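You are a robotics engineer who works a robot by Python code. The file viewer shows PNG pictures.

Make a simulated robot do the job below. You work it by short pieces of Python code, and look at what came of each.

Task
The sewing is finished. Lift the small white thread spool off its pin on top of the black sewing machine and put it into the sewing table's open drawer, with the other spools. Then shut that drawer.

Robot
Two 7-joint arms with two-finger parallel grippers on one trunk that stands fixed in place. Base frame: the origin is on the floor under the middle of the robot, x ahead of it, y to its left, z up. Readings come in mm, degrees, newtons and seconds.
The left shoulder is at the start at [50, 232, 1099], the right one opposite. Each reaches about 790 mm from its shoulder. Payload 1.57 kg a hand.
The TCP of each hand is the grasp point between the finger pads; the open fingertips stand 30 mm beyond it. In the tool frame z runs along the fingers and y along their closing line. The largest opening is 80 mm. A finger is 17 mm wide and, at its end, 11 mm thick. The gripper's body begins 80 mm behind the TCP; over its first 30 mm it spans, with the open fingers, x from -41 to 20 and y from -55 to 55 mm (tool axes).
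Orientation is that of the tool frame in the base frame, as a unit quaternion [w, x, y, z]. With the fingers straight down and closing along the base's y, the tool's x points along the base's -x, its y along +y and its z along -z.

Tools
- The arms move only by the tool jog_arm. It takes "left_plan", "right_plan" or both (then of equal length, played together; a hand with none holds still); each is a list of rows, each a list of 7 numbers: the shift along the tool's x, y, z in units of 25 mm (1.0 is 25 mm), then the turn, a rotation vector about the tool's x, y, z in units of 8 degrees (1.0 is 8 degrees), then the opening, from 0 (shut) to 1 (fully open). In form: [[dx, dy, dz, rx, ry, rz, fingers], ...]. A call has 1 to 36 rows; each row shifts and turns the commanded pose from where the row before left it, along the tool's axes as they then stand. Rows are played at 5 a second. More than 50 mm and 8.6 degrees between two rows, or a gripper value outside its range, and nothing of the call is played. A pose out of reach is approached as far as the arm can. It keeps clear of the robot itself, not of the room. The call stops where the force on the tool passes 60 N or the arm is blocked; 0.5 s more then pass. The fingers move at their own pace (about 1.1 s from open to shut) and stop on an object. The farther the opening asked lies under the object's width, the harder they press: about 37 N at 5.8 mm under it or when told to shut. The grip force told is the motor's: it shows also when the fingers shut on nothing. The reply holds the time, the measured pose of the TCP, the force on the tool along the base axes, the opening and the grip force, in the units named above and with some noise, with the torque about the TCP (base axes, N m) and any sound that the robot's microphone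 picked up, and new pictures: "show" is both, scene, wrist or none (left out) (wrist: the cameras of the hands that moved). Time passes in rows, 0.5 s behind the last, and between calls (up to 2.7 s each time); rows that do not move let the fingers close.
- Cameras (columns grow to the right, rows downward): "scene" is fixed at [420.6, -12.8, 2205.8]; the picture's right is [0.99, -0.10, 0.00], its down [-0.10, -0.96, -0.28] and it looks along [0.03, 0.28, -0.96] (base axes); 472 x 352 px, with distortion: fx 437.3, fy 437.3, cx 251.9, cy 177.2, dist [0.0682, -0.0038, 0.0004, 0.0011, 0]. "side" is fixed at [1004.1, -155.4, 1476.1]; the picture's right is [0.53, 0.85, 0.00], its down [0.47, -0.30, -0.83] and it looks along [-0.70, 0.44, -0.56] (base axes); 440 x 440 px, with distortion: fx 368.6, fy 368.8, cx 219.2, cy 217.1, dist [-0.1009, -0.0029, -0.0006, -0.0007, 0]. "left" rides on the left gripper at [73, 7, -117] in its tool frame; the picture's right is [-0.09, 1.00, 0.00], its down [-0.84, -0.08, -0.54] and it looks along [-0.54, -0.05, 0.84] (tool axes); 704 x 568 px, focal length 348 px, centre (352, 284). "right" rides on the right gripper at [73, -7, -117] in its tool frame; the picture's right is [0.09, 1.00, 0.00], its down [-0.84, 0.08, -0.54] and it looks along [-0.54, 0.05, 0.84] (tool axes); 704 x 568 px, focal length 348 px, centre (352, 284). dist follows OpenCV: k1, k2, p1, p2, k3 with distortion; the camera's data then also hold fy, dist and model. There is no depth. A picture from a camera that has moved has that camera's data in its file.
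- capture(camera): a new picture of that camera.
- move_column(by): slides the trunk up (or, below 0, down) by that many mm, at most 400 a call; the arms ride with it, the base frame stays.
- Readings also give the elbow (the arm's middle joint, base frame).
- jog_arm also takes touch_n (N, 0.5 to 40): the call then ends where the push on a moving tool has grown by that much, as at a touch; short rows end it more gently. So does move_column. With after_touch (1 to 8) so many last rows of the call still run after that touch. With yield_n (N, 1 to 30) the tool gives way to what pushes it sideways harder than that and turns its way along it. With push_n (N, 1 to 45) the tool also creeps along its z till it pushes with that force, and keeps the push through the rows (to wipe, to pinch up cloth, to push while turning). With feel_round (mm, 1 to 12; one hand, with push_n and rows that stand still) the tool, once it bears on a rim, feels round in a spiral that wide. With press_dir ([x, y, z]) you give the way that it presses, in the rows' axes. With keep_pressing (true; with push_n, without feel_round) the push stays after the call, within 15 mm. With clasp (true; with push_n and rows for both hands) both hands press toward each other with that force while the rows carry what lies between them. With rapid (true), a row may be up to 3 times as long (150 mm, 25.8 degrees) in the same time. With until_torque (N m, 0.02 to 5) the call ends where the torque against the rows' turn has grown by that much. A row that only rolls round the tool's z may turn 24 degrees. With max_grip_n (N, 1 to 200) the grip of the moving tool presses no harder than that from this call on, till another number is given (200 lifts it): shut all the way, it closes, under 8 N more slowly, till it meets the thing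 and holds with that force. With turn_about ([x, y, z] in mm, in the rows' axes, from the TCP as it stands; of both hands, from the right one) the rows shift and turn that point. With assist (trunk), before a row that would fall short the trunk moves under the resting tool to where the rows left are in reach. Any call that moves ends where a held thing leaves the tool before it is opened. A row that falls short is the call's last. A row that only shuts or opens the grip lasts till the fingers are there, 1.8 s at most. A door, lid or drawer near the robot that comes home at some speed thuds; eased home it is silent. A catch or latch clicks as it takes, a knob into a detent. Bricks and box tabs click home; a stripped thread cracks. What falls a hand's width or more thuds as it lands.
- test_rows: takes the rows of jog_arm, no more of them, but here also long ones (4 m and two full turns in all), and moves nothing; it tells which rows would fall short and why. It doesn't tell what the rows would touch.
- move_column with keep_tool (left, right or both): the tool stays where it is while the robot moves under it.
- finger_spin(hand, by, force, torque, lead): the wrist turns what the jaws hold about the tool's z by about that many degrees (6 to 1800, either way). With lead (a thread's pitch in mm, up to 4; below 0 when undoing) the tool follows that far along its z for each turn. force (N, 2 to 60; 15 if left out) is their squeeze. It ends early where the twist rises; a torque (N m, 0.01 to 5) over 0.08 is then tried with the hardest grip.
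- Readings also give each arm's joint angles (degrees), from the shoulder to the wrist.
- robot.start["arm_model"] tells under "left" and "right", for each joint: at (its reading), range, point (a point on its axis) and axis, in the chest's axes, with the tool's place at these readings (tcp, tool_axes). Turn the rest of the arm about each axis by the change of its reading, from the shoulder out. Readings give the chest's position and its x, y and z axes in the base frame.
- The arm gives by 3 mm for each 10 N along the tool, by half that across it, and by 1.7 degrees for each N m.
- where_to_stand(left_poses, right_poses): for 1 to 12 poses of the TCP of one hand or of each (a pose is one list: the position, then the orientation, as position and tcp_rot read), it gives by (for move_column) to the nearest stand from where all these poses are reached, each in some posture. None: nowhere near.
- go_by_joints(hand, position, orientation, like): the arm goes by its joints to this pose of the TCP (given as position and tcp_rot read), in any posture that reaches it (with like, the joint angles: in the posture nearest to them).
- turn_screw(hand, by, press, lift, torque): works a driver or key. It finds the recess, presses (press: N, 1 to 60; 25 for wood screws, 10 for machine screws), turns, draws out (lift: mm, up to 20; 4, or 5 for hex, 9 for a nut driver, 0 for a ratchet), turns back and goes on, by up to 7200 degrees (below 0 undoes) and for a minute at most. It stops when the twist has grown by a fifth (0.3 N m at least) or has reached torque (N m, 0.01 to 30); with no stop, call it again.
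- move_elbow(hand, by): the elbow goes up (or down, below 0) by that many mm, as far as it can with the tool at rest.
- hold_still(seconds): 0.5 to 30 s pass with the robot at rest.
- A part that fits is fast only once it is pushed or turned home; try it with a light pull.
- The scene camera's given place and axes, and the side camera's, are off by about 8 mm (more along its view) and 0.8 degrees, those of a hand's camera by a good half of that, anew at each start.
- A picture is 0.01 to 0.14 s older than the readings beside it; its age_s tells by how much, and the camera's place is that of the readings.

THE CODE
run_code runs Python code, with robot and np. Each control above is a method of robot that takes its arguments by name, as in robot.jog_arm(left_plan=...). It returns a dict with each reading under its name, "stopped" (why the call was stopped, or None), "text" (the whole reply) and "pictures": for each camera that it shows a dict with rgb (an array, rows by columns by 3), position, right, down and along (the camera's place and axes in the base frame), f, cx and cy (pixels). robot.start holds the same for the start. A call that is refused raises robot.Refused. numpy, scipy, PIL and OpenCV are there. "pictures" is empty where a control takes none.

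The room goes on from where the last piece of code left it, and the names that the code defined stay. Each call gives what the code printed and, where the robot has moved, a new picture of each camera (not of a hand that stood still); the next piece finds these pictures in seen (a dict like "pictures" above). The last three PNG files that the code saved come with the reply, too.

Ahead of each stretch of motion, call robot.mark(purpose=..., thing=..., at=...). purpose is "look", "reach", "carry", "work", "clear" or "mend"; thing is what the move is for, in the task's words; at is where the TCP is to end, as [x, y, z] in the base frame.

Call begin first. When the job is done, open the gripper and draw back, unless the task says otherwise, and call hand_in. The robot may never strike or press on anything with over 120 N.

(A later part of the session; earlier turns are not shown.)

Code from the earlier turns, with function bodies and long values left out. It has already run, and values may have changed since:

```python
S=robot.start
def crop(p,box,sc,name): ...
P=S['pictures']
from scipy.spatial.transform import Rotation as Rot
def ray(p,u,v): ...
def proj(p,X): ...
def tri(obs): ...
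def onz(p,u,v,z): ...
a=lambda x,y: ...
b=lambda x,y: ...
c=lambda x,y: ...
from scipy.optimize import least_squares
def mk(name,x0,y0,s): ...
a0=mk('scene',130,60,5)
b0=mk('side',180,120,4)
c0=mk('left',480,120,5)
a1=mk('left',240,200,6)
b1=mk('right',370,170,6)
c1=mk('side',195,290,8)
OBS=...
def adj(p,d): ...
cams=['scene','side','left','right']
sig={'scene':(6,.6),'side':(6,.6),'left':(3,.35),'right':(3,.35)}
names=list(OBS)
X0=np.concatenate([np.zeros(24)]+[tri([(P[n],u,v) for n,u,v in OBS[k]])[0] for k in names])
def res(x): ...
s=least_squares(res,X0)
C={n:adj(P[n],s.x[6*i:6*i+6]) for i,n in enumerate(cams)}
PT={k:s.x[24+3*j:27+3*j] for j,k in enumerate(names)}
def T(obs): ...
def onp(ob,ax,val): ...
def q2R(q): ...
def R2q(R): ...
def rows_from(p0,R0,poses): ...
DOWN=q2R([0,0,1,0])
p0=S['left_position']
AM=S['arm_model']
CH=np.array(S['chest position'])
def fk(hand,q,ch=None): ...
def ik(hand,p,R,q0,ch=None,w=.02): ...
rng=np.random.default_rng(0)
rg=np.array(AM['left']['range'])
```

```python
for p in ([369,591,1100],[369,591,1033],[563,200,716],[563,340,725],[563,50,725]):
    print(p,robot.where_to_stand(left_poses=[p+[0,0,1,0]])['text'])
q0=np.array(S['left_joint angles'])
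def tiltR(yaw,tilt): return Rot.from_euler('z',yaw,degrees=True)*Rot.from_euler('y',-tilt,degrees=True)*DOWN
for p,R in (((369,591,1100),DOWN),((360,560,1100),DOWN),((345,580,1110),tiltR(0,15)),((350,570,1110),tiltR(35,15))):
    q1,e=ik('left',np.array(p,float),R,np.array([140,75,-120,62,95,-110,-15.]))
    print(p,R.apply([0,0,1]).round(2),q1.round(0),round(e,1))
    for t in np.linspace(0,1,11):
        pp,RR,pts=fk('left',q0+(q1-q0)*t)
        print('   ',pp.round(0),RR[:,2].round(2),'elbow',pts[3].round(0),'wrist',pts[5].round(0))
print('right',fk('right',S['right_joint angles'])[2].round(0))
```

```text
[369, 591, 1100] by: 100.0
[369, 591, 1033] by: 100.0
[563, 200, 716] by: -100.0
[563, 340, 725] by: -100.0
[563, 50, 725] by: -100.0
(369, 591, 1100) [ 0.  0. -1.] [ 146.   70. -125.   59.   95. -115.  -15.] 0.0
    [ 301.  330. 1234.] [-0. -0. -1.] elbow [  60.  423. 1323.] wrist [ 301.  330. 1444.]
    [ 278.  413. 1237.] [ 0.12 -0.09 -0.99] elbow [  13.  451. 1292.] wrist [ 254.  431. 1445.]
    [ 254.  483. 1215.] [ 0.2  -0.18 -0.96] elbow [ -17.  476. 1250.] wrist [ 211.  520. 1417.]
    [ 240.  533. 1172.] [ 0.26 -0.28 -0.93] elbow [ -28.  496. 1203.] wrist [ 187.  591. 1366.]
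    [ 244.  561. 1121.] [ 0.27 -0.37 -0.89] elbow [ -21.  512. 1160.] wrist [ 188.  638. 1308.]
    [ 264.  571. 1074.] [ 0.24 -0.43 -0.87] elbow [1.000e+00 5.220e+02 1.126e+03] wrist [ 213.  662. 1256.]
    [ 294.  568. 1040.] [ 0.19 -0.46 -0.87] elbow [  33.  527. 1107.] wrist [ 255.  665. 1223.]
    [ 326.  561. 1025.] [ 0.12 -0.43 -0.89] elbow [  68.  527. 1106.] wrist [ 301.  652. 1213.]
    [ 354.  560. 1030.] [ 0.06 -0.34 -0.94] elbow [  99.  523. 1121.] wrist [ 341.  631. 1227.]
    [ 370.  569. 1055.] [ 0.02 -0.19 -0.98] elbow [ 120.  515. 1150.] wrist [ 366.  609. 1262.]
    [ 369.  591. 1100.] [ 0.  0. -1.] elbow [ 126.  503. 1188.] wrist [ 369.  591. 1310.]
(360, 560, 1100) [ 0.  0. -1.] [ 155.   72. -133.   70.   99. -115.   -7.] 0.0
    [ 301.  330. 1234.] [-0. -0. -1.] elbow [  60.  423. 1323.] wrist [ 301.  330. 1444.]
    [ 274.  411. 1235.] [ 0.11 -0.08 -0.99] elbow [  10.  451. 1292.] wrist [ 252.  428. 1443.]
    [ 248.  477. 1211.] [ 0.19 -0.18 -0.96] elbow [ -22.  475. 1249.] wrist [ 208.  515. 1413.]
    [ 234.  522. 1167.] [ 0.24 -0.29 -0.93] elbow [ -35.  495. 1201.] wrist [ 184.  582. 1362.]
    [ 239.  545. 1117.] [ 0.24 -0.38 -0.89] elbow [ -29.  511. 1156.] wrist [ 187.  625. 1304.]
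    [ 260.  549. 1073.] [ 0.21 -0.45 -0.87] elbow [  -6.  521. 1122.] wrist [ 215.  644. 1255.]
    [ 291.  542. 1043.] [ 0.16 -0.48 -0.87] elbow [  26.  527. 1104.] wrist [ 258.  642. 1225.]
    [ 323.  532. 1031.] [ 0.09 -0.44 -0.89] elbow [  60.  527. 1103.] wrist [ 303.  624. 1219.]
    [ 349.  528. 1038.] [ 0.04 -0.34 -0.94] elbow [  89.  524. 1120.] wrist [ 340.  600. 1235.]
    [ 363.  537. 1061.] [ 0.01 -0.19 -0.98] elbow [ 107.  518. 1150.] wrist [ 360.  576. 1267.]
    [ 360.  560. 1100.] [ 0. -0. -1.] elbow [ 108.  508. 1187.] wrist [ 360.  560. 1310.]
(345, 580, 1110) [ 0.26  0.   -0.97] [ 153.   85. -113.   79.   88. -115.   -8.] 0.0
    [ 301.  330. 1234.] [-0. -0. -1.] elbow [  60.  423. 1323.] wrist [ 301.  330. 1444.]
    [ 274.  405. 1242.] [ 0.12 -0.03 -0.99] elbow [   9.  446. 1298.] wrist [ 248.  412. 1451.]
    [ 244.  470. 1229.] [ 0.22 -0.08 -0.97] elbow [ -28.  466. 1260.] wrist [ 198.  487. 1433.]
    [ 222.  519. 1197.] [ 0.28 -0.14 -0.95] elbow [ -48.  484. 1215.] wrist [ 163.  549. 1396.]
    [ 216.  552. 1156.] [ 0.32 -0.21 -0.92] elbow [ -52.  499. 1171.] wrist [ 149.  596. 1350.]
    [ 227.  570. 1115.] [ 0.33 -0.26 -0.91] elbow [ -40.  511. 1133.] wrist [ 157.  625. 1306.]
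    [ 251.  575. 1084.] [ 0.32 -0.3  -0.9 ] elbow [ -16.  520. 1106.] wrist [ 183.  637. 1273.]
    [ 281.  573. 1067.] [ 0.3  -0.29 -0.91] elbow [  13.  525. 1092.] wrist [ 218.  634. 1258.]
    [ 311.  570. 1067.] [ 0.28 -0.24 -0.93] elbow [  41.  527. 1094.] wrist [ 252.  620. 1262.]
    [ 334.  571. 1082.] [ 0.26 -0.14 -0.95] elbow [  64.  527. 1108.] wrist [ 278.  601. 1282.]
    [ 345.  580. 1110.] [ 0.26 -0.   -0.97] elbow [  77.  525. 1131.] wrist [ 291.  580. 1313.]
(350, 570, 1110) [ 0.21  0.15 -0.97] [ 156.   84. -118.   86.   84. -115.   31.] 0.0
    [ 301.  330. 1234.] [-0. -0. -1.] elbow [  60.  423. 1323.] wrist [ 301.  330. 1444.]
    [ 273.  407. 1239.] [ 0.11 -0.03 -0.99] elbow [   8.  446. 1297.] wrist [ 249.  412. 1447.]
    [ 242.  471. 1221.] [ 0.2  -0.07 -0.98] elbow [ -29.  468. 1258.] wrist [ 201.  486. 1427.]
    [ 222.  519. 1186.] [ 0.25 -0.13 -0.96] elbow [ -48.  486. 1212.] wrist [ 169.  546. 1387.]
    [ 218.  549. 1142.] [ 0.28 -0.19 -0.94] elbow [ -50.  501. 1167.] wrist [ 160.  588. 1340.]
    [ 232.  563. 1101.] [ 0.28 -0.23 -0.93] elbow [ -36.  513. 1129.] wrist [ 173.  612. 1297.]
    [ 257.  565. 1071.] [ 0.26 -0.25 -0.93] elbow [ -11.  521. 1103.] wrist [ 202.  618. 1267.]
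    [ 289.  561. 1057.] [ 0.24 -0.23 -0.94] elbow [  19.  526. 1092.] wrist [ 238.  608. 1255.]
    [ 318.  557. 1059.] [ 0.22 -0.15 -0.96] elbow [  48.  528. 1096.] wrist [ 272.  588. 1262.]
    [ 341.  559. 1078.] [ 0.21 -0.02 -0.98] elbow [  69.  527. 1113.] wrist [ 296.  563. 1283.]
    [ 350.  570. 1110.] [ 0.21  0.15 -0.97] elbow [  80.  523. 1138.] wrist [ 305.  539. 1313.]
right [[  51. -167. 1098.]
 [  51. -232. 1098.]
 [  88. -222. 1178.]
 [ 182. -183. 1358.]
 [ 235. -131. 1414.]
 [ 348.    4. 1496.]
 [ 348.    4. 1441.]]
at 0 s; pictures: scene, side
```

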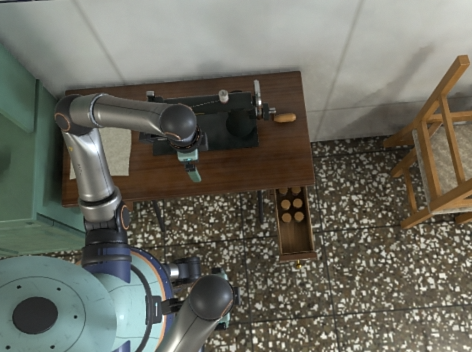

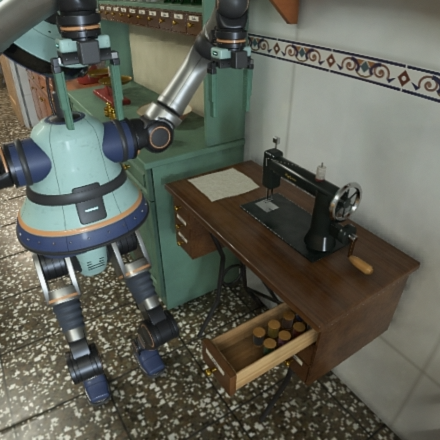

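```python
print('bar top',T([a0(101,165),b0(385,72)]))
print('table BL',onp(b0(285,162),2,781),' FL',onp(('side',165,185),2,781))
print('bracket',onp(('side',292,23),1,795),'border',onp(('side',340,62),1,795))
print('wall foot',onp(('scene',330,140),2,0),onp(('side',400,425),2,0))
print('wheel top',T([a0(640,165),b0(680,255)]))
crop(P['side'],(100,0,440,240),3,'a.png')
for p,yaw,tilt in (((369,580,1150),0,15),((369,580,1150),0,25),((369,570,1160),0,25),((365,560,1150),30,25),((365,560,1150),0,20),((360,520,1150),0,20),((360,480,1150),0,15),((369,591,1150),48,20)):
    R=tiltR(yaw,tilt)
    q1,e=ik('left',np.array(p,float),R,np.array([150,75,-130,62,95,-105,-15.]))
    print(p,yaw,tilt,q1.round(0),round(e,1))
    tr=np.array([fk('left',q0+(q1-q0)*t)[0] for t in np.linspace(0,1,11)])
    print('   ',tr.round(0).astype(int).tolist())
for p,tilt in (((369,580,1150),15),((365,560,1150),15),((365,560,1150),20),((365,560,1150),25)):
    R=Rot.from_rotvec(np.radians(tilt)*np.array([np.sin(.84),-np.cos(.84),0]))*DOWN
    q1,e=ik('left',np.array(p,float),R,np.array([150,75,-130,62,95,-105,-15.]))
    print(p,tilt,R.apply([0,0,1]).round(2),q1.round(0),round(e,1))
    tr=np.array([fk('left',q0+(q1-q0)*t)[0] for t in np.linspace(0,1,11)])
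    print('   ',tr.round(0).astype(int).tolist())
```

```text
bar top (array([ 155.3,  604.3, 1041.1]), [2.1, 2.1])
table BL [-197.   778.2  781. ]  FL [-189.2  352.3  781. ]
bracket [ -25.6  795.  1358.5] border [ 206.3  795.  1268. ]
wall foot [880.7 791.1   0. ] [811.8 845.2   0. ]
wheel top (array([ 473.2,  588.7, 1023.5]), [2.0, 2.0])
(369, 580, 1150) 0 15 [ 160.   74. -125.   67.   95. -112.  -11.] 0.0
    [[301, 330, 1234], [275, 410, 1242], [248, 478, 1223], [234, 527, 1185], [238, 555, 1140], [260, 565, 1100], [294, 563, 1074], [329, 556, 1067], [357, 553, 1079], [373, 560, 1107], [369, 580, 1150]]
(369, 580, 1150) 0 25 [ 163.   82. -121.   76.   91. -108.   -8.] 0.0
    [[301, 330, 1234], [274, 407, 1244], [245, 473, 1231], [227, 523, 1198], [227, 555, 1156], [245, 570, 1118], [276, 572, 1092], [311, 568, 1082], [343, 564, 1090], [364, 567, 1114], [369, 580, 1150]]
(369, 570, 1160) 0 25 [ 164.   81. -120.   77.   92. -109.   -6.] 0.0
    [[301, 330, 1234], [274, 406, 1244], [245, 472, 1230], [228, 521, 1197], [229, 551, 1156], [248, 565, 1119], [279, 565, 1094], [314, 560, 1087], [345, 555, 1097], [365, 557, 1123], [369, 570, 1160]]
(365, 560, 1150) 30 25 [ 163.   83. -121.   89.   83. -111.   29.] 0.0
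    [[301, 330, 1234], [272, 407, 1240], [243, 471, 1222], [225, 518, 1187], [225, 547, 1144], [243, 558, 1106], [273, 558, 1082], [307, 552, 1074], [338, 547, 1085], [359, 549, 1111], [365, 560, 1150]]
(365, 560, 1150) 0 20 [ 162.   80. -122.   77.   94. -111.   -4.] 0.0
    [[301, 330, 1234], [273, 407, 1242], [244, 471, 1226], [227, 518, 1192], [229, 547, 1150], [248, 558, 1112], [279, 557, 1087], [313, 550, 1079], [343, 544, 1089], [362, 546, 1113], [365, 560, 1150]]
(360, 520, 1150) 0 20 [ 163.   81. -121.   87.   96. -112.    5.] 0.0
    [[301, 330, 1234], [271, 403, 1240], [242, 463, 1223], [225, 506, 1189], [226, 531, 1149], [244, 538, 1114], [273, 534, 1091], [306, 524, 1085], [335, 515, 1094], [354, 512, 1117], [360, 520, 1150]]
(360, 480, 1150) 0 15 [ 162.   77. -122.   90.  102. -113.   12.] 0.0
    [[301, 330, 1234], [271, 401, 1237], [243, 458, 1216], [229, 496, 1181], [233, 514, 1141], [253, 515, 1108], [283, 505, 1088], [314, 490, 1084], [341, 477, 1095], [357, 472, 1118], [360, 480, 1150]]
(369, 591, 1150) 48 20 [ 161.   76. -126.   77.   82. -111.   39.] 0.0
    [[301, 330, 1234], [275, 412, 1239], [247, 481, 1218], [232, 530, 1178], [236, 558, 1131], [258, 569, 1090], [291, 567, 1064], [326, 562, 1058], [356, 561, 1071], [372, 570, 1103], [369, 591, 1150]]
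(369, 580, 1150) 15 [ 0.17  0.19 -0.97] [ 160.   72. -128.   73.   88. -113.   -8.] 0.0
    [[301, 330, 1234], [275, 412, 1238], [248, 480, 1215], [234, 528, 1174], [241, 553, 1126], [264, 561, 1085], [298, 557, 1060], [333, 550, 1055], [361, 548, 1069], [375, 557, 1102], [369, 580, 1150]]
(365, 560, 1150) 15 [ 0.17  0.19 -0.97] [ 161.   73. -127.   79.   89. -114.   -4.] 0.0
    [[301, 330, 1234], [273, 410, 1237], [246, 476, 1215], [232, 521, 1174], [237, 545, 1128], [260, 551, 1088], [293, 546, 1065], [327, 537, 1060], [354, 534, 1074], [369, 540, 1105], [365, 560, 1150]]
(365, 560, 1150) 20 [ 0.23  0.25 -0.94] [ 162.   76. -125.   84.   84. -113.   -2.] 0.0
    [[301, 330, 1234], [273, 410, 1237], [244, 475, 1215], [229, 520, 1176], [233, 545, 1130], [254, 553, 1091], [286, 549, 1068], [321, 541, 1062], [349, 537, 1076], [366, 543, 1106], [365, 560, 1150]]
(365, 560, 1150) 25 [ 0.28  0.31 -0.91] [ 163.   79. -124.   90.   80. -113.   -1.] 0.0
    [[301, 330, 1234], [272, 409, 1237], [243, 474, 1216], [226, 520, 1177], [229, 546, 1132], [249, 555, 1094], [280, 553, 1070], [314, 546, 1064], [344, 542, 1077], [363, 546, 1107], [365, 560, 1150]]
at 0 s; pictures: a.png
```

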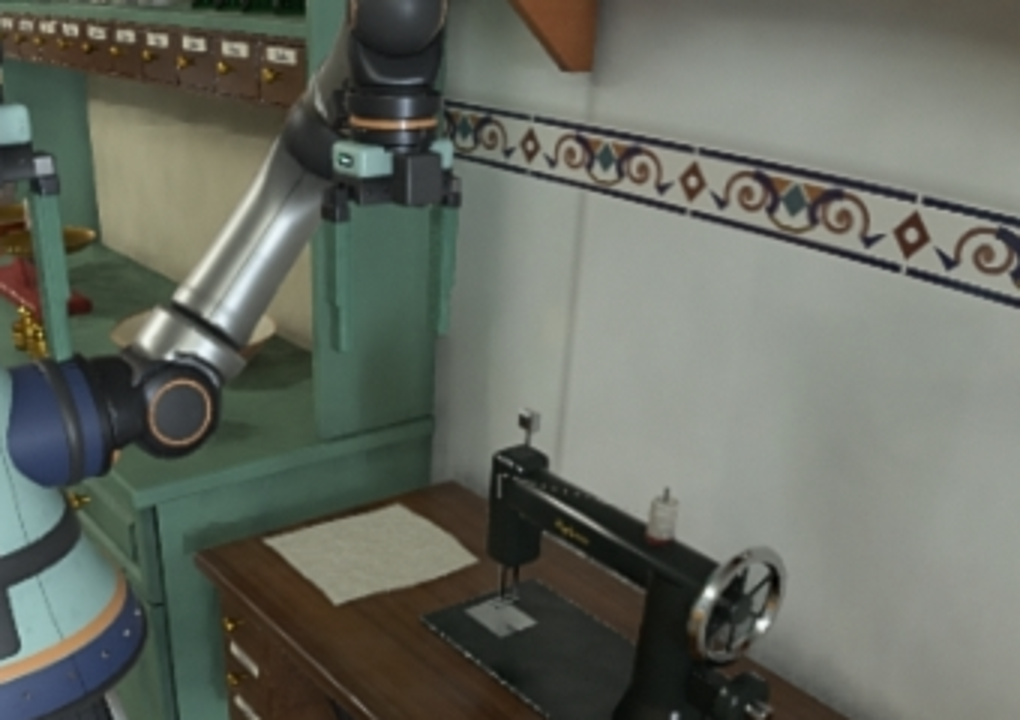

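```python
for p,yaw,tilt in (((369,500,1090),90,0),((369,500,1090),90,10),((369,500,1070),90,10),((369,490,1080),60,20),((360,490,1090),50,20),((360,490,1090),45,25),((369,480,1060),90,0)):
    R=tiltR(yaw,tilt)
    q1,e=ik('left',np.array(p,float),R,np.array([150,75,-130,82,95,-105,yaw-5.]))
    F=[fk('left',q0+(q1-q0)*t) for t in np.linspace(0,1,11)]
    tr=np.array([f[0] for f in F])
    print(p,yaw,tilt,q1.round(0),round(e,1),'dip',round(p[2]-tr[:,2].min()))
    print('   ',tr.round(0).astype(int).tolist())
for tilt in (0,12):
  q=np.array([150,75,-130,82,95,-105,85.])
  for p,t in (((369,591,1033),tilt),((369,591,1092),tilt),((440,430,1080),tilt),((540,260,900),tilt),((563,212,800),tilt),((563,212,718),tilt),((563,212,790),tilt),((563,60,790),tilt),((563,60,725),tilt),((563,340,725),20)):
    q,e=ik('left',np.array(p,float),tiltR(90,t),q);print(p,t,q.round(0),round(e,1),fk('left',q)[2][3].round(0))
```

```text
(369, 500, 1090) 90 0 [ 152.   73. -129.   83.  103. -114.   96.] 0.0 dip 52
    [[301, 330, 1234], [274, 405, 1232], [249, 465, 1206], [236, 504, 1165], [242, 521, 1118], [262, 521, 1077], [292, 509, 1050], [322, 494, 1038], [348, 484, 1042], [365, 485, 1060], [369, 500, 1090]]
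(369, 500, 1090) 90 10 [ 153.   72. -130.   89.   96. -114.  100.] 0.0 dip 59
    [[301, 330, 1234], [273, 406, 1229], [248, 466, 1201], [236, 503, 1157], [242, 519, 1109], [263, 518, 1069], [293, 505, 1042], [323, 490, 1031], [349, 480, 1037], [365, 483, 1057], [369, 500, 1090]]
(369, 500, 1070) 90 10 [ 152.   74. -130.   92.   95. -112.  101.] 0.0 dip 48
    [[301, 330, 1234], [274, 406, 1229], [248, 465, 1200], [235, 503, 1156], [240, 520, 1107], [260, 519, 1065], [289, 507, 1036], [319, 492, 1022], [345, 482, 1024], [363, 484, 1041], [369, 500, 1070]]
(369, 490, 1080) 60 20 [ 156.   79. -128.  104.   86. -111.   77.] 0.0 dip 49
    [[301, 330, 1234], [272, 404, 1228], [245, 463, 1201], [230, 501, 1158], [233, 519, 1111], [251, 519, 1071], [279, 509, 1043], [310, 494, 1031], [338, 483, 1034], [359, 481, 1051], [369, 490, 1080]]
(360, 490, 1090) 50 20 [ 158.   82. -125.  106.   87. -112.   66.] 0.0 dip 48
    [[301, 330, 1234], [271, 403, 1230], [242, 461, 1205], [225, 500, 1165], [225, 519, 1120], [242, 522, 1081], [269, 513, 1054], [300, 500, 1042], [328, 488, 1045], [349, 484, 1062], [360, 490, 1090]]
(360, 490, 1090) 45 25 [ 159.   86. -123.  111.   82. -111.   62.] 0.0 dip 47
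    [[301, 330, 1234], [270, 403, 1231], [241, 461, 1206], [222, 500, 1167], [221, 521, 1123], [236, 526, 1083], [262, 519, 1056], [293, 506, 1043], [323, 494, 1046], [346, 488, 1063], [360, 490, 1090]]
(369, 480, 1060) 90 0 [ 151.   76. -130.   90.  103. -110.  102.] 0.0 dip 34
    [[301, 330, 1234], [274, 403, 1230], [249, 461, 1203], [237, 498, 1161], [241, 514, 1114], [260, 513, 1072], [288, 500, 1042], [318, 483, 1027], [343, 470, 1026], [361, 467, 1037], [369, 480, 1060]]
(369, 591, 1033) 0 [ 147.   77. -132.   69.   95. -107.   78.] 0.0 [ 107.  516. 1159.]
(369, 591, 1092) 0 [ 149.   70. -131.   60.   97. -113.   75.] 0.0 [ 121.  504. 1190.]
(440, 430, 1080) 0 [ 141.   59. -127.   78.  112. -103.  103.] 0.0 [ 167.  475. 1219.]
(540, 260, 900) 0 [ 111.   34. -124.   73.  114.  -75.  120.] 0.0 [ 292.  384. 1177.]
(563, 212, 800) 0 [  97.   23. -124.   61.  112.  -66.  121.] 0.0 [ 328.  333. 1119.]
(563, 212, 718) 0 [  86.   19. -125.   51.  112.  -60.  118.] 0.0 [ 334.  312. 1066.]
(563, 212, 790) 0 [  95.   23. -125.   60.  112.  -65.  121.] 0.0 [ 329.  331. 1113.]
(563, 60, 790) 0 [  92.    1. -122.   46.  114.  -69.  130.] 0.0 [ 346.  220. 1095.]
(563, 60, 725) 0 [  82.   -3. -123.   35.  113.  -65.  126.] 0.0 [ 340.  199. 1048.]
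(563, 340, 725) 20 [  89.   21. -137.   50.  103.  -63.  119.] 0.0 [ 330.  327. 1077.]
(369, 591, 1033) 12 [ 150.   79. -133.   80.   84. -106.   85.] 0.0 [  98.  519. 1152.]
(369, 591, 1092) 12 [ 152.   73. -131.   73.   87. -112.   81.] 0.0 [ 110.  509. 1182.]
(440, 430, 1080) 12 [ 140.   56. -127.   84.  103. -104.  108.] 0.0 [ 173.  469. 1226.]
(540, 260, 900) 12 [ 110.   29. -124.   73.  104.  -81.  128.] 0.0 [ 305.  361. 1177.]
(563, 212, 800) 12 [  96.   17. -124.   59.  103.  -73.  129.] 0.0 [ 337.  304. 1115.]
(563, 212, 718) 12 [  85.   13. -125.   49.  101.  -67.  126.] 0.0 [ 340.  282. 1060.]
(563, 212, 790) 12 [  94.   17. -124.   58.  102.  -72.  129.] 0.0 [ 338.  302. 1109.]
(563, 60, 790) 12 [  88.   -8. -121.   35.  106.  -79.  132.] 0.0 [ 340.  175. 1078.]
(563, 60, 725) 12 [  76.  -16. -123.   13.  104.  -76.  122.] 0.1 [ 318.  133. 1019.]
(563, 340, 725) 20 [  87.   23. -131.   50.   97.  -65.  120.] 0.0 [ 327.  333. 1070.]
at 0 s; pictures: none, as the robot has not moved
```

```python
RG=tiltR(90,0)
hp=np.array([369,485,1065.])
q1,e=ik('left',hp,RG,np.array([150,76,-129,90,103,-110,102.]));print(q1.round(1),e)
robot.mark(purpose='reach',thing='small white thread spool',at=[369,591,1033])
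r=robot.go_by_joints(hand='left',position=hp.tolist(),orientation=[float(v) for v in R2q(RG)],like=[float(v) for v in q1])
print(r['text'])
```

```text
[ 150.6   75.6 -128.6   88.5  102.8 -111.   100.5] 0.0003720948073231966
time_s: 5.2
left_position: [370.1, 485.5, 1065.3]
left_tcp_rot: [-0.001, 0.708, -0.707, 0.0]
left_contact_force: [0.2, 0.2, 0.0]
left_torque: [-0.01, 0.01, 0.02]
left_gripper_width: 79.9
left_finger_force: 0.1
left_joint angles: [145.4, 76.2, -122.2, 88.2, 101.4, -112.4, 100.7]
left_elbow: [105.2, 515.8, 1162.0]
right_position: [347.7, 4.1, 1286.5]
right_tcp_rot: [0.001, 0.0, 1.0, 0.001]
right_contact_force: [-0.7, -0.4, 0.2]
right_torque: [-0.01, 0.04, -0.03]
right_gripper_width: 79.8
right_finger_force: 0.0
right_joint angles: [155.1, -6.1, -119.1, 45.2, -20.8, 115.4, -130.0]
right_elbow: [180.0, -183.4, 1355.7]
trunk travel left (down, up): [-267.0, 176.0]
chest position: [0.6, 0.4, 1096.7]
chest axes: [[1.0, 0.0, 0.0], [0.0, 1.0, 0.0], [0.0, 0.0, 1.0]]
at 5 s; pictures: scene, left, side
```

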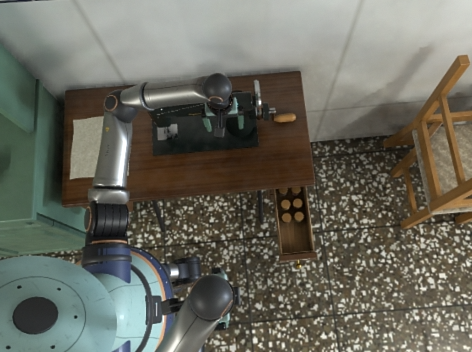

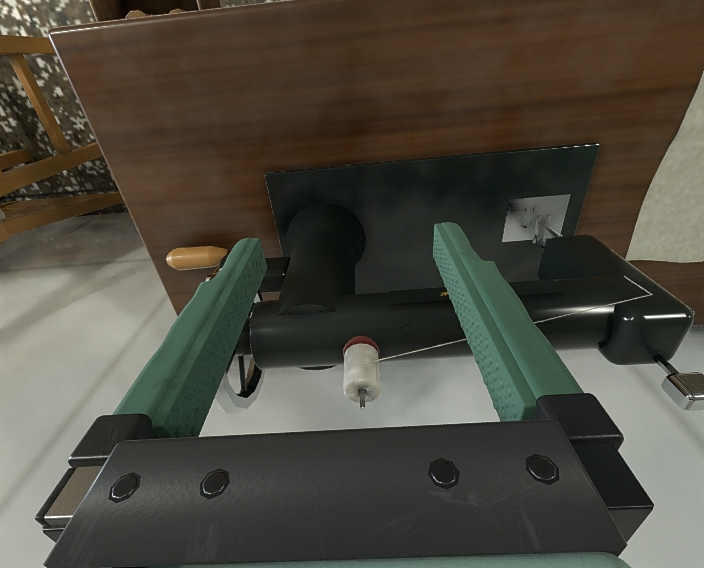

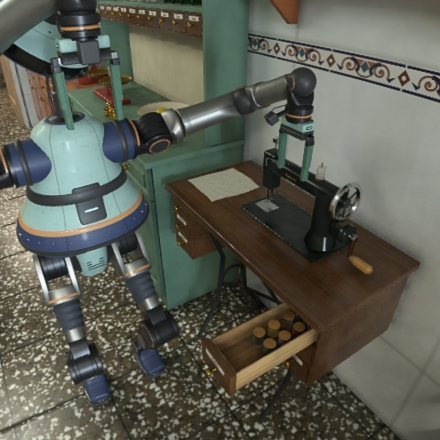

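```python
L1=seen['left']; r1=r; SD1=seen['side']
print({k:v for k,v in L1.items() if k!='rgb'})
for k in ('spool_top','pin_top','spool_bot','tFR','plateFR','crank'): print(k,proj(L1,PT[k]).round(1))
crop(L1,(320,325,410,415),10,'a.png')
crop(L1,(220,200,490,300),4,'b.png')
crop(SD1,(260,100,370,210),9,'c.png')
tp=np.array(r['left_position']);Rt=q2R(r['left_tcp_rot'])
for s_ in (-1,1):
    print(proj(L1,np.array([tp+Rt.apply([x,40*s_,30]) for x in (8.5,0,-8.5)])).round(1).tolist())
```

```text
{'position': array([ 361.6,  411.6, 1180.8]), 'right': array([-0.9958,  0.0921, -0.0011]), 'down': array([0.0768, 0.836 , 0.5434]), 'along': array([ 0.051 ,  0.541 , -0.8395]), 'f': 348.1, 'cx': 352.0, 'cy': 284.0, 'age_s': 0.119}
spool_top [[366.9 390.2]]
pin_top [[366.6 404.1]]
spool_bot [[363.5 352.8]]
tFR [[44.1 26.6]]
plateFR [[266.8 170.6]]
crank [[166.5 259.2]]
[[260.3, 239.3], [264.5, 255.6], [268.5, 271.0]]
[[435.7, 224.1], [435.0, 241.2], [434.4, 257.4]]
at 5 s; pictures: a.png, b.png, c.png
```

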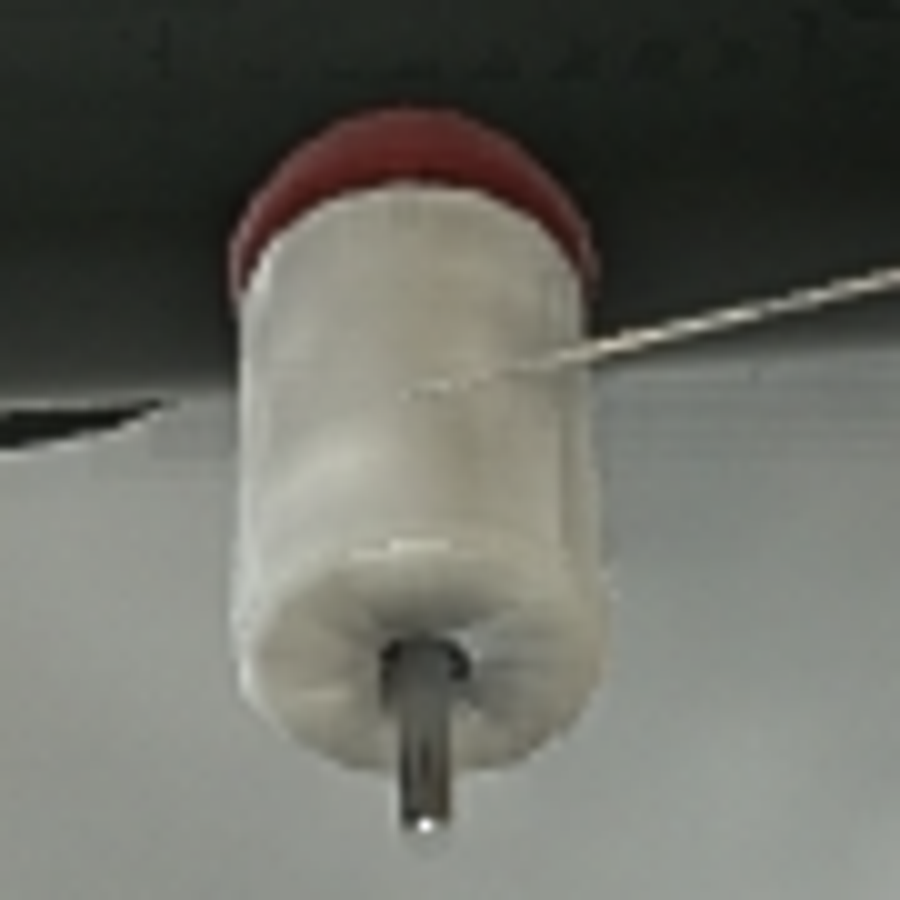

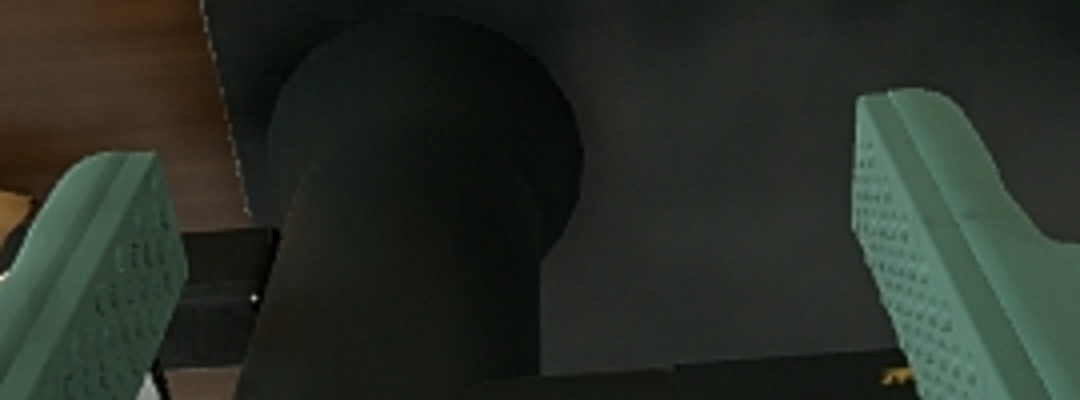

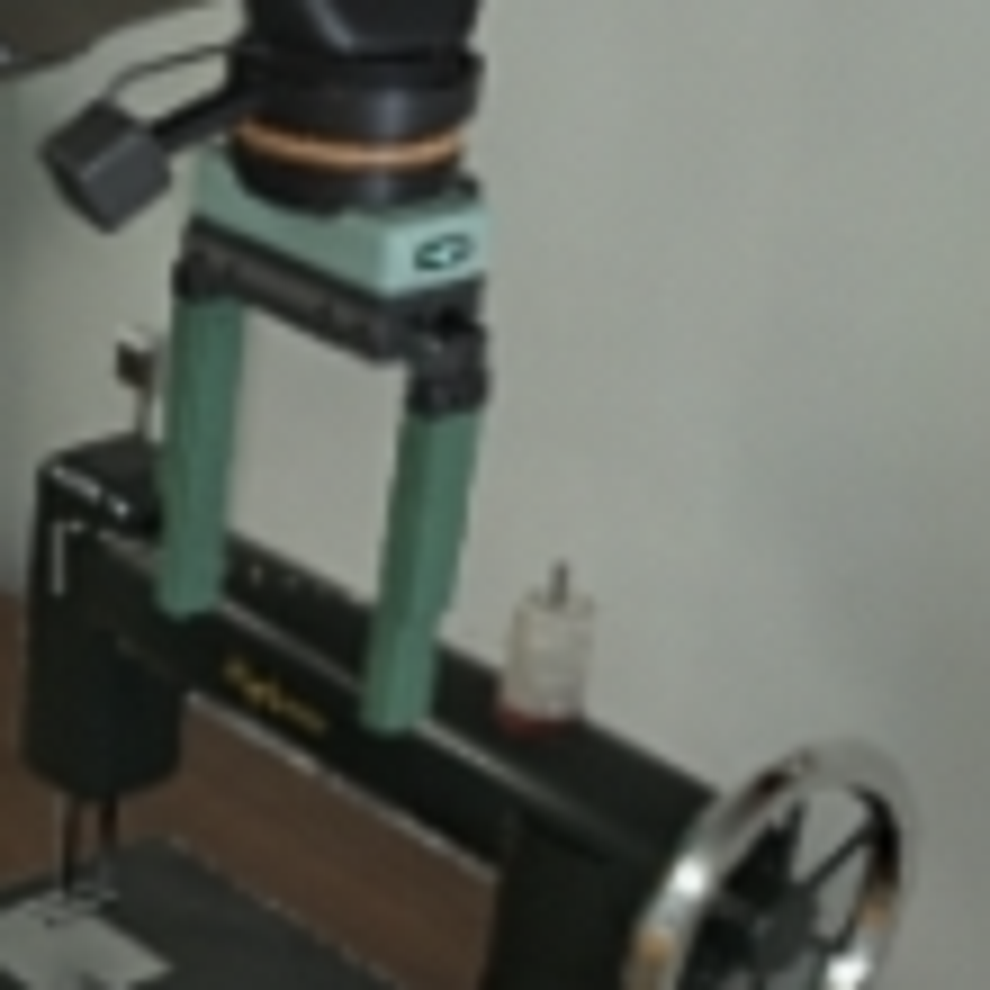

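```python
a2=mk('L1',320,325,10); b2=mk('L1',220,200,4); c2=mk('side',260,100,9)
OBS['spool_top'].append(a2(424,660)); OBS['pin_top'].append(a2(426,828)); OBS['spool_bot'].append(a2(412,305))
OBS['tFR'].append(('L1',51,32)); OBS['plateFR'].append(('L1',265,172)); OBS['crank'].append(('L1',168,259))
views={'scene':('scene',P['scene']),'side':('side',P['side']),'left':('left',P['left']),'right':('right',P['right']),'L1':('left',L1)}
KN=[(b2(155,153),tp+Rt.apply([8.2,-40,30])),(b2(188,272),tp+Rt.apply([-8.2,-40,30])),(b2(858,98),tp+Rt.apply([8.2,40,30])),(b2(852,225),tp+Rt.apply([-8.2,40,30])),
    (c2(398,722),tp+Rt.apply([0,-45.5,30])),(c2(190,603),tp+Rt.apply([0,45.5,30]))]
def adj2(p,d):
    B=np.stack([p['right'],p['down'],p['along']],1); q=dict(p)
    q['position']=p['position']+B@d[:3]; B2=B@Rot.from_rotvec(np.radians(d[3:])).as_matrix()
    q['right'],q['down'],q['along']=B2.T; return q
def bundle():
    global C,PT,DL
    names=list(OBS)
    X0=np.concatenate([np.zeros(24)]+[tri([(views[n][1],u,v) for n,u,v in OBS[k]])[0] for k in names])
    def cs(x): return {n:adj2(p,x[6*cams.index(c):6*cams.index(c)+6]) for n,(c,p) in views.items()}
    def res(x):
        C=cs(x); r=[]
        for i,n in enumerate(cams): r+=list(x[6*i:6*i+3]/sig[n][0])+list(x[6*i+3:6*i+6]/sig[n][1])
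        for j,k in enumerate(names):
            for n,u,v in OBS[k]: r+=list((proj(C[n],x[24+3*j:27+3*j])[0]-[u,v])/.7)
        for (n,u,v),X in KN: r+=list((proj(C[n],X)[0]-[u,v])/.7)
        return np.array(r)
    s=least_squares(res,X0,loss='soft_l1'); C=cs(s.x); DL=s.x[:24].reshape(4,6)
    print(s.cost);print(DL.round(2))
    PT={k:s.x[24+3*j:27+3*j] for j,k in enumerate(names)}
    for k in names: print(k,PT[k].round(1),T(OBS[k])[1])
bundle()
print('dia',np.linalg.norm(onp(a2(238,660),2,PT['spool_top'][2])-onp(a2(612,645),2,PT['spool_top'][2])))
poses=[((371,591,1033),RG,.7),((371,591,1093),RG,.7),((440,430,1080),RG,.7),((540,260,900),RG,.7),((563,212,800),RG,.7),((563,212,712),RG,.7),((563,212,790),RG,.7),((563,60,790),RG,.7),((563,60,725),RG,.7),((563,350,725),tiltR(90,20),.7)]
print(robot.test_rows(left_plan=rows_from(tp,Rt,poses))['text'])
```

```text
19.577831015421857
[[-1.03 -0.96 -3.6  -0.04 -0.98 -0.47]
 [ 4.08 -0.5  -3.18  0.17  0.22  0.17]
 [-0.03  0.59 -0.11 -0.06  0.35 -0.2 ]
 [ 2.03 -1.16  4.06  0.35 -0.18  0.61]]
spool_top [ 370.5  598.5 1024.7] [0.2, 0.2, 0.3, 0.6]
pin_top [ 370.8  596.5 1038.9] [0.4, 0.2, 0.9, 0.9]
spool_bot [370.8 598.2 991.4] [0.6, 0.4, 0.3, 0.5]
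tFR [645.4 366.4 771.2] [1.8, 0.3, 1.5, 1.7, 1.6]
tBR [646.1 788.1 775.7] [0.2, 0.2]
s1 [542.  265.4 714.7] [0.3, 0.4, 0.3, 0.3]
s2 [584.8 265.9 715.2] [0.6, 0.2, 0.4]
s3 [543.8 313.  715.4] [0.6, 0.2, 0.2, 0.1]
s4 [586.1 313.1 714.9] [0.5, 0.1, 0.3, 0.4]
s5 [541.3 365.9 715. ] [0.2, 0.2]
s6 [585.9 362.6 715. ] [0.2, 0.2]
knob [565.   98.9 701.1] [2.6, 1.1, 1.5]
dNF [510.5 142.4 731.9] [0.8, 0.3, 0.6, 1.2]
dFF [617.8 142.1 731.2] [2.1, 1.4, 0.5, 2.7]
frontFar [624.5 120.1 739.6] [1.8, 0.5, 1.4]
frontNear [501.5 120.3 738.1] [0.5, 1.0, 0.8]
plateFR [467.  511.3 783.9] [1.0, 0.5, 0.7, 1.7, 1.3]
crank [603.4 598.7 806.8] [1.4, 1.2, 0.7, 1.0]
dia 25.01279672487665
every row is in reach
at 5 s; pictures: scene, side
```

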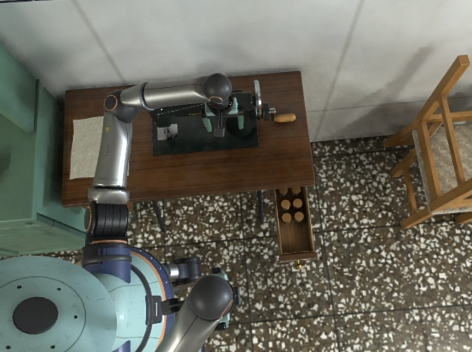

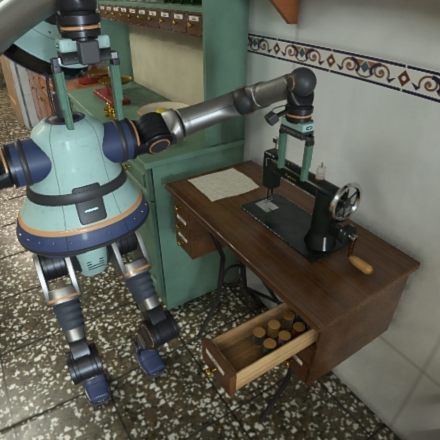

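```python
from scipy.interpolate import PchipInterpolator
from scipy.spatial.transform import Slerp
def path(r,way,R1,g0,g1,n,gspan=(0,1),rspan=(0,1)):
    p0=np.array(r['left_position']);R0=q2R(r['left_tcp_rot'])
    W=np.vstack([p0,np.array(way,float)]); d=np.r_[0,np.cumsum(np.linalg.norm(np.diff(W,axis=0),axis=1))]
    f=PchipInterpolator(d/d[-1],W); sl=Slerp([0,1],Rot.concatenate([R0,R1]))
    poses=[]
    for i in range(1,n+1):
        t=i/n; s_=t*t*(3-2*t)
        u=np.clip((s_-gspan[0])/(gspan[1]-gspan[0]),0,1); w=np.clip((s_-rspan[0])/(rspan[1]-rspan[0]),0,1)
        poses.append((f(s_),sl(w),g0+(g1-g0)*u))
    return rows_from(p0,R0,poses)
def show(r):
    print({k:r[k] for k in r if k.startswith('left') or k in('stopped','time_s','chest position') or 'sound' in k})
rows=path(r1,[(370.6,585,1040)],RG,1,.62,7)
robot.mark(purpose='reach',thing='small white thread spool',at=[370.6,598,1028])
r=robot.jog_arm(left_plan=rows); show(r)
```

```text
{'stopped': None, 'time_s': 7.0, 'left_position': [369.6, 584.5, 1037.7], 'left_tcp_rot': [0.002, 0.707, -0.707, 0.002], 'left_contact_force': [-0.5, -0.4, -0.4], 'left_torque': [-0.01, 0.01, -0.02], 'left_gripper_width': 51.1, 'left_finger_force': 0.0, 'left_joint angles': [139.8, 77.4, -121.7, 69.1, 93.4, -109.8, 79.5], 'left_elbow': [109.3, 516.9, 1150.4], "left joints allow a turn about the tool's z of": [250.0, -90.0], 'chest position': [0.6, 0.4, 1096.7]}
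at 7 s; pictures: scene, left, side
```

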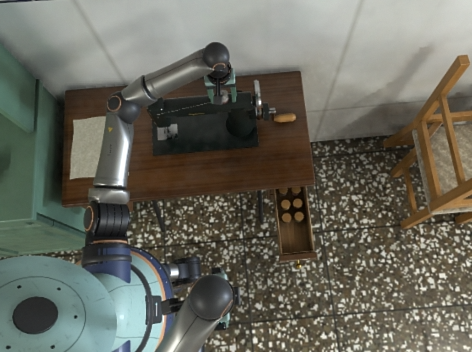

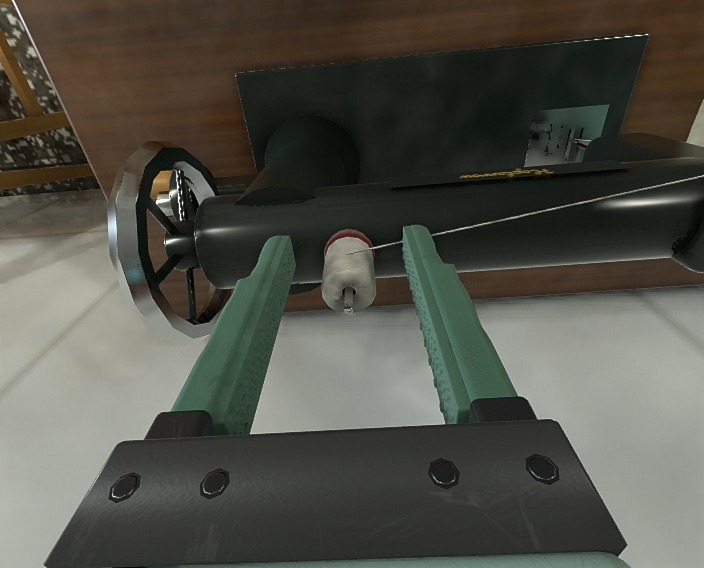

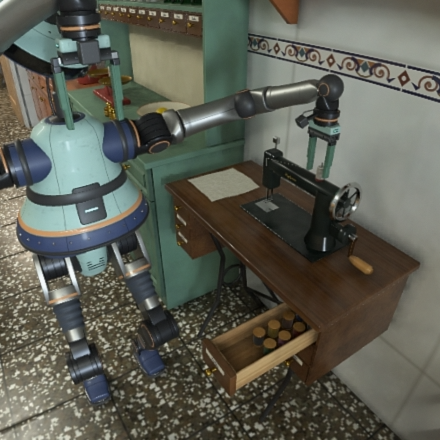

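```python
L2=seen['left']; r2=r
crop(L2,(300,220,400,320),10,'a.png')
crop(seen['side'],(290,130,360,200),12,'b.png')
A=adj2(L2,DL[2])
for k in ('spool_top','pin_top','spool_bot'): print(k,((proj(A,PT[k])+.5-[300,220])*10).round(0))
print(proj(A,PT['plateFR']))
```

```text
spool_top [[527. 671.]]
pin_top [[520. 817.]]
spool_bot [[518. 325.]]
[[237.32950264  70.50056507]]
at 7 s; pictures: a.png, b.png
```

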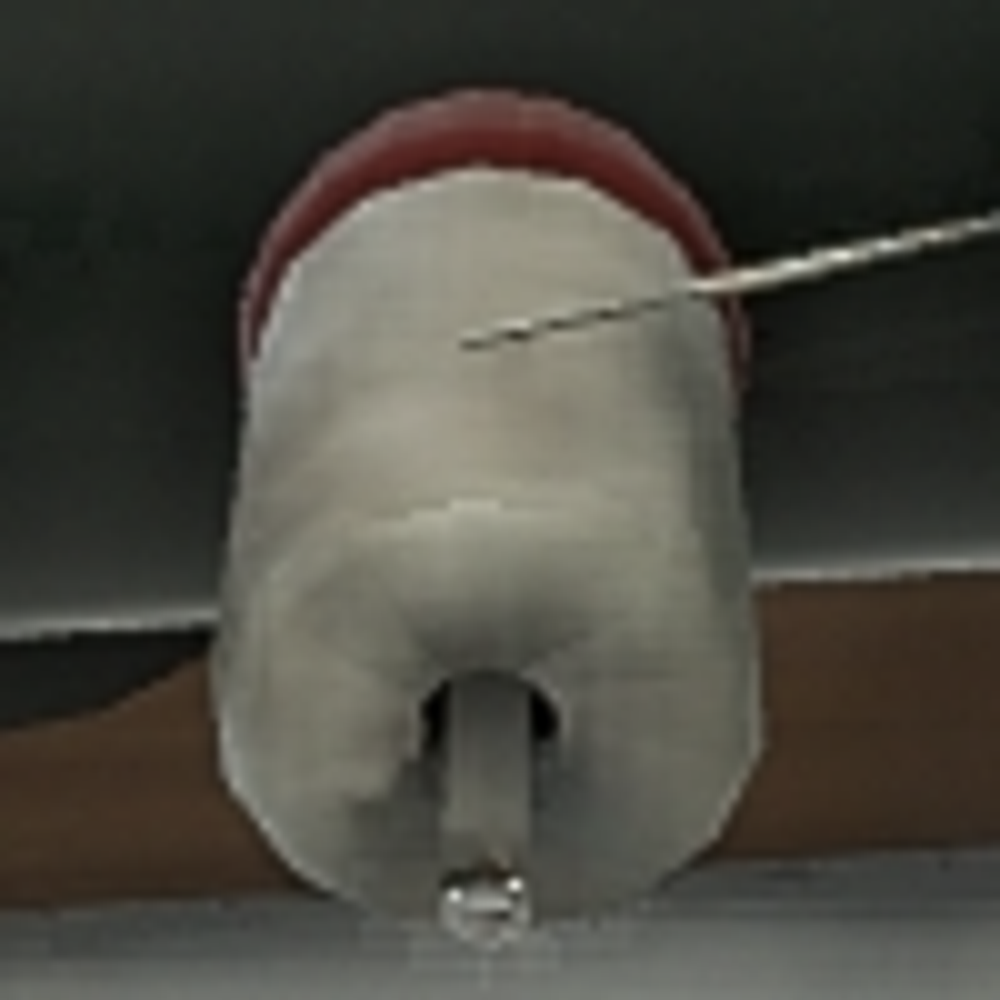

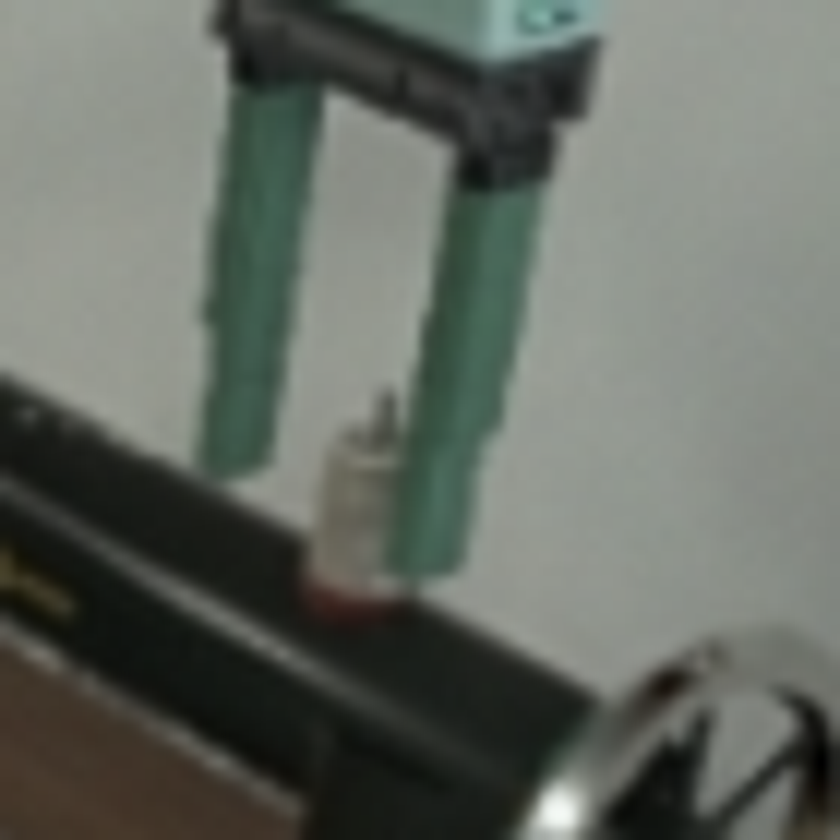

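```python
a3=mk('L2',300,220,10); b3=mk('side',290,130,12)
views['L2']=('left',L2)
OBS['spool_top'].append(a3(489,722)); OBS['pin_top'].append(a3(486,905)); OBS['spool_bot'].append(a3(492,378)); OBS['plateFR'].append(('L2',235,73.5))
tp2=np.array(r2['left_position']);Rt2=q2R(r2['left_tcp_rot'])
KN+=[(b3(424,565),tp2+Rt2.apply([0,-31,30])),(b3(233,465),tp2+Rt2.apply([0,31,30]))]
bundle()
for k in ('spool_top','pin_top','spool_bot','plateFR'): print(k,T([o for o in OBS[k] if o[0] in('L1','L2')]))
print('front bottom edge',T([a2(408,182),a3(485,167)]),'felt',T([a2(405,107),a3(485,88)]))
print('dia',np.linalg.norm(onp(a3(215,700),2,1026)-onp(a3(762,700),2,1026)))
```

```text
41.00596188589574
[[-0.63 -3.34 -8.38 -0.1  -0.96 -0.24]
 [ 1.01 -1.36 -3.12  0.07  0.45  0.3 ]
 [ 0.19  0.35 -1.93 -0.15  0.31 -0.07]
 [ 1.85 -1.12  4.13  0.36 -0.24  0.72]]
spool_top [ 372.1  602.3 1022.6] [0.4, 1.1, 0.2, 0.6, 1.3]
pin_top [ 372.4  602.7 1035.7] [0.9, 1.1, 1.1, 1.0, 2.1]
spool_bot [372.3 602.2 988.5] [0.2, 0.9, 0.7, 1.0, 1.1]
tFR [646.2 365.3 770.6] [1.9, 0.5, 1.8, 1.6, 1.8]
tBR [649.  789.5 773.8] [0.3, 0.3]
s1 [542.9 265.1 713.9] [0.4, 0.5, 0.4, 0.2]
s2 [585.7 265.5 714.6] [0.5, 0.2, 0.5]
s3 [544.9 312.8 714.5] [0.8, 0.4, 0.2, 0.3]
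s4 [587.3 312.8 714.1] [0.6, 0.1, 0.3, 0.5]
s5 [542.5 365.8 713.8] [0.2, 0.2]
s6 [587.1 362.3 713.9] [0.1, 0.1]
knob [565.3  98.2 700.6] [2.4, 1.0, 1.4]
dNF [510.8 141.9 731.5] [1.0, 0.2, 0.5, 1.3]
dFF [618.3 141.3 730.9] [2.2, 1.4, 0.5, 2.7]
frontFar [624.8 119.2 739.3] [1.9, 0.4, 1.5]
frontNear [501.8 119.8 737.7] [0.7, 1.1, 0.9]
plateFR [468.7 512.6 782.1] [1.1, 0.3, 1.1, 1.8, 1.7, 1.4]
crank [605.3 599.3 805.2] [1.3, 0.9, 0.7, 1.3]
spool_top (array([ 371.8,  603.3, 1021.6]), [0.8, 0.8])
pin_top (array([ 372.1,  604.3, 1034.5]), [0.7, 0.7])
spool_bot (array([371.8, 603.3, 987.4]), [0.7, 0.7])
plateFR (array([470.9, 512.6, 775.4]), [1.0, 1.0])
front bottom edge (array([371.1, 590.4, 987.5]), [0.6, 0.6]) felt (array([371. , 588.7, 981. ]), [0.6, 0.6])
dia 25.00599928017272
at 7 s; pictures: none, as the robot has not moved
```

```python
for i in range(2):
    c_=robot.capture(camera='left'); L3=c_['pictures']['left']
    print({k:v for k,v in L3.items() if k!='rgb'}, c_.get('left_position'),c_.get('left_tcp_rot'))
print({k:v for k,v in L2.items() if k!='rgb'})
crop(L3,(300,220,400,320),10,'a.png')
print(c_['text'])
```

```text
{'position': array([ 364. ,  512.2, 1156.5]), 'right': array([-0.9959,  0.0907,  0.0021]), 'down': array([0.0776, 0.8389, 0.5387]), 'along': array([ 0.047 ,  0.5366, -0.8425]), 'f': 348.1, 'cx': 352.0, 'cy': 284.0, 'age_s': 0.125} None None
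{'position': array([ 364. ,  512.2, 1156.5]), 'right': array([-0.9959,  0.0907,  0.0021]), 'down': array([0.0776, 0.8389, 0.5387]), 'along': array([ 0.047 ,  0.5366, -0.8425]), 'f': 348.1, 'cx': 352.0, 'cy': 284.0, 'age_s': 0.125} None None
{'position': array([ 364. ,  512.2, 1156.5]), 'right': array([-0.9959,  0.0907,  0.0021]), 'down': array([0.0776, 0.8389, 0.5387]), 'along': array([ 0.047 ,  0.5366, -0.8425]), 'f': 348.1, 'cx': 352.0, 'cy': 284.0, 'age_s': 0.125}
taken
at 7 s; pictures: a.png
```

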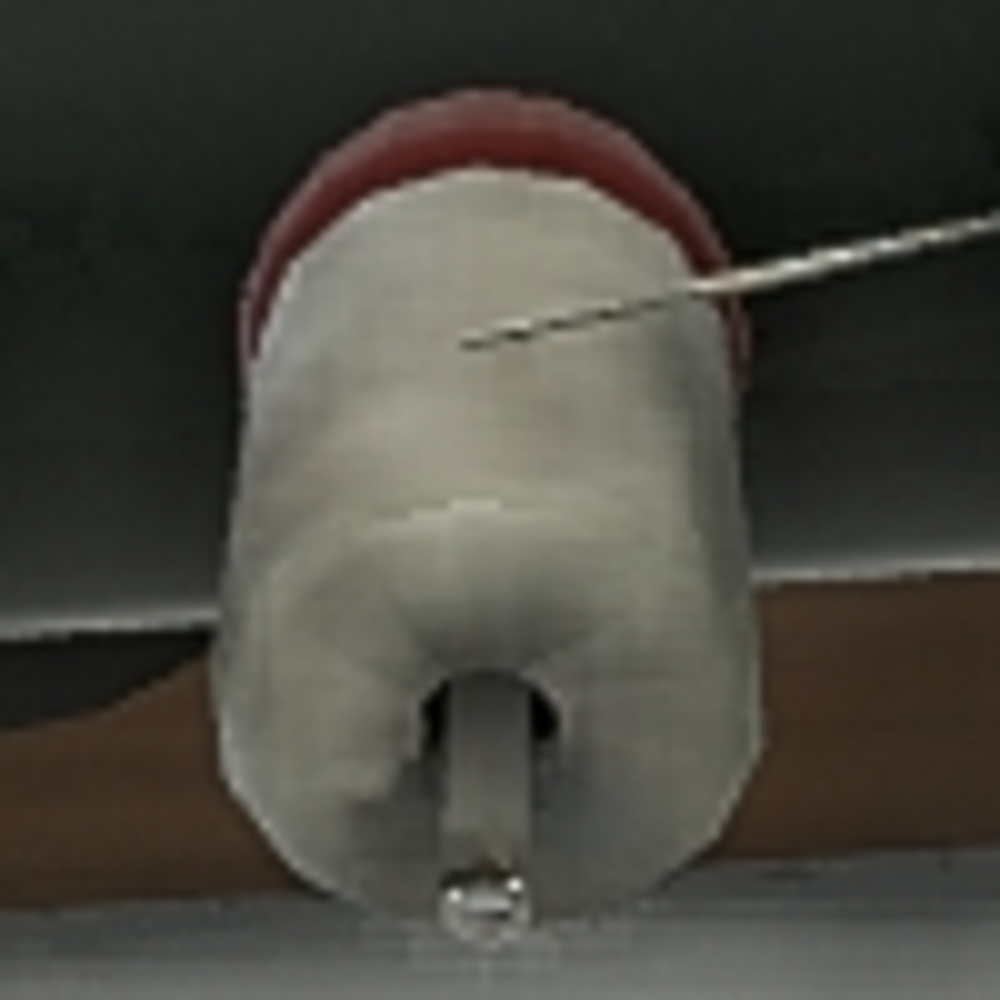

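```python
st={'left_position':[369.6,585.0,1038.5],'left_tcp_rot':r2['left_tcp_rot']}
rows=path(st,[(370.4,600,1027.5)],RG,.62,.5,4)+[[0,0,0,0,0,0,0.]]
robot.mark(purpose='reach',thing='small white thread spool',at=[370.4,600,1027.5])
r=robot.jog_arm(left_plan=rows,max_grip_n=14); show(r)
```

```text
{'stopped': None, 'time_s': 10.1, 'left_position': [369.4, 599.7, 1027.6], 'left_tcp_rot': [0.0, 0.708, -0.707, 0.0], 'left_contact_force': [0.1, 0.8, 0.2], 'left_torque': [-0.03, 0.02, 0.01], 'left_gripper_width': 25.3, 'left_finger_force': 10.9, 'left_joint angles': [138.1, 77.5, -122.0, 66.3, 92.5, -107.8, 76.4], 'left_elbow': [112.2, 513.7, 1151.9], "left joints allow a turn about the tool's z of": [240.0, -90.0], 'chest position': [0.6, 0.4, 1096.7]}
at 10 s; pictures: scene, left, side
```

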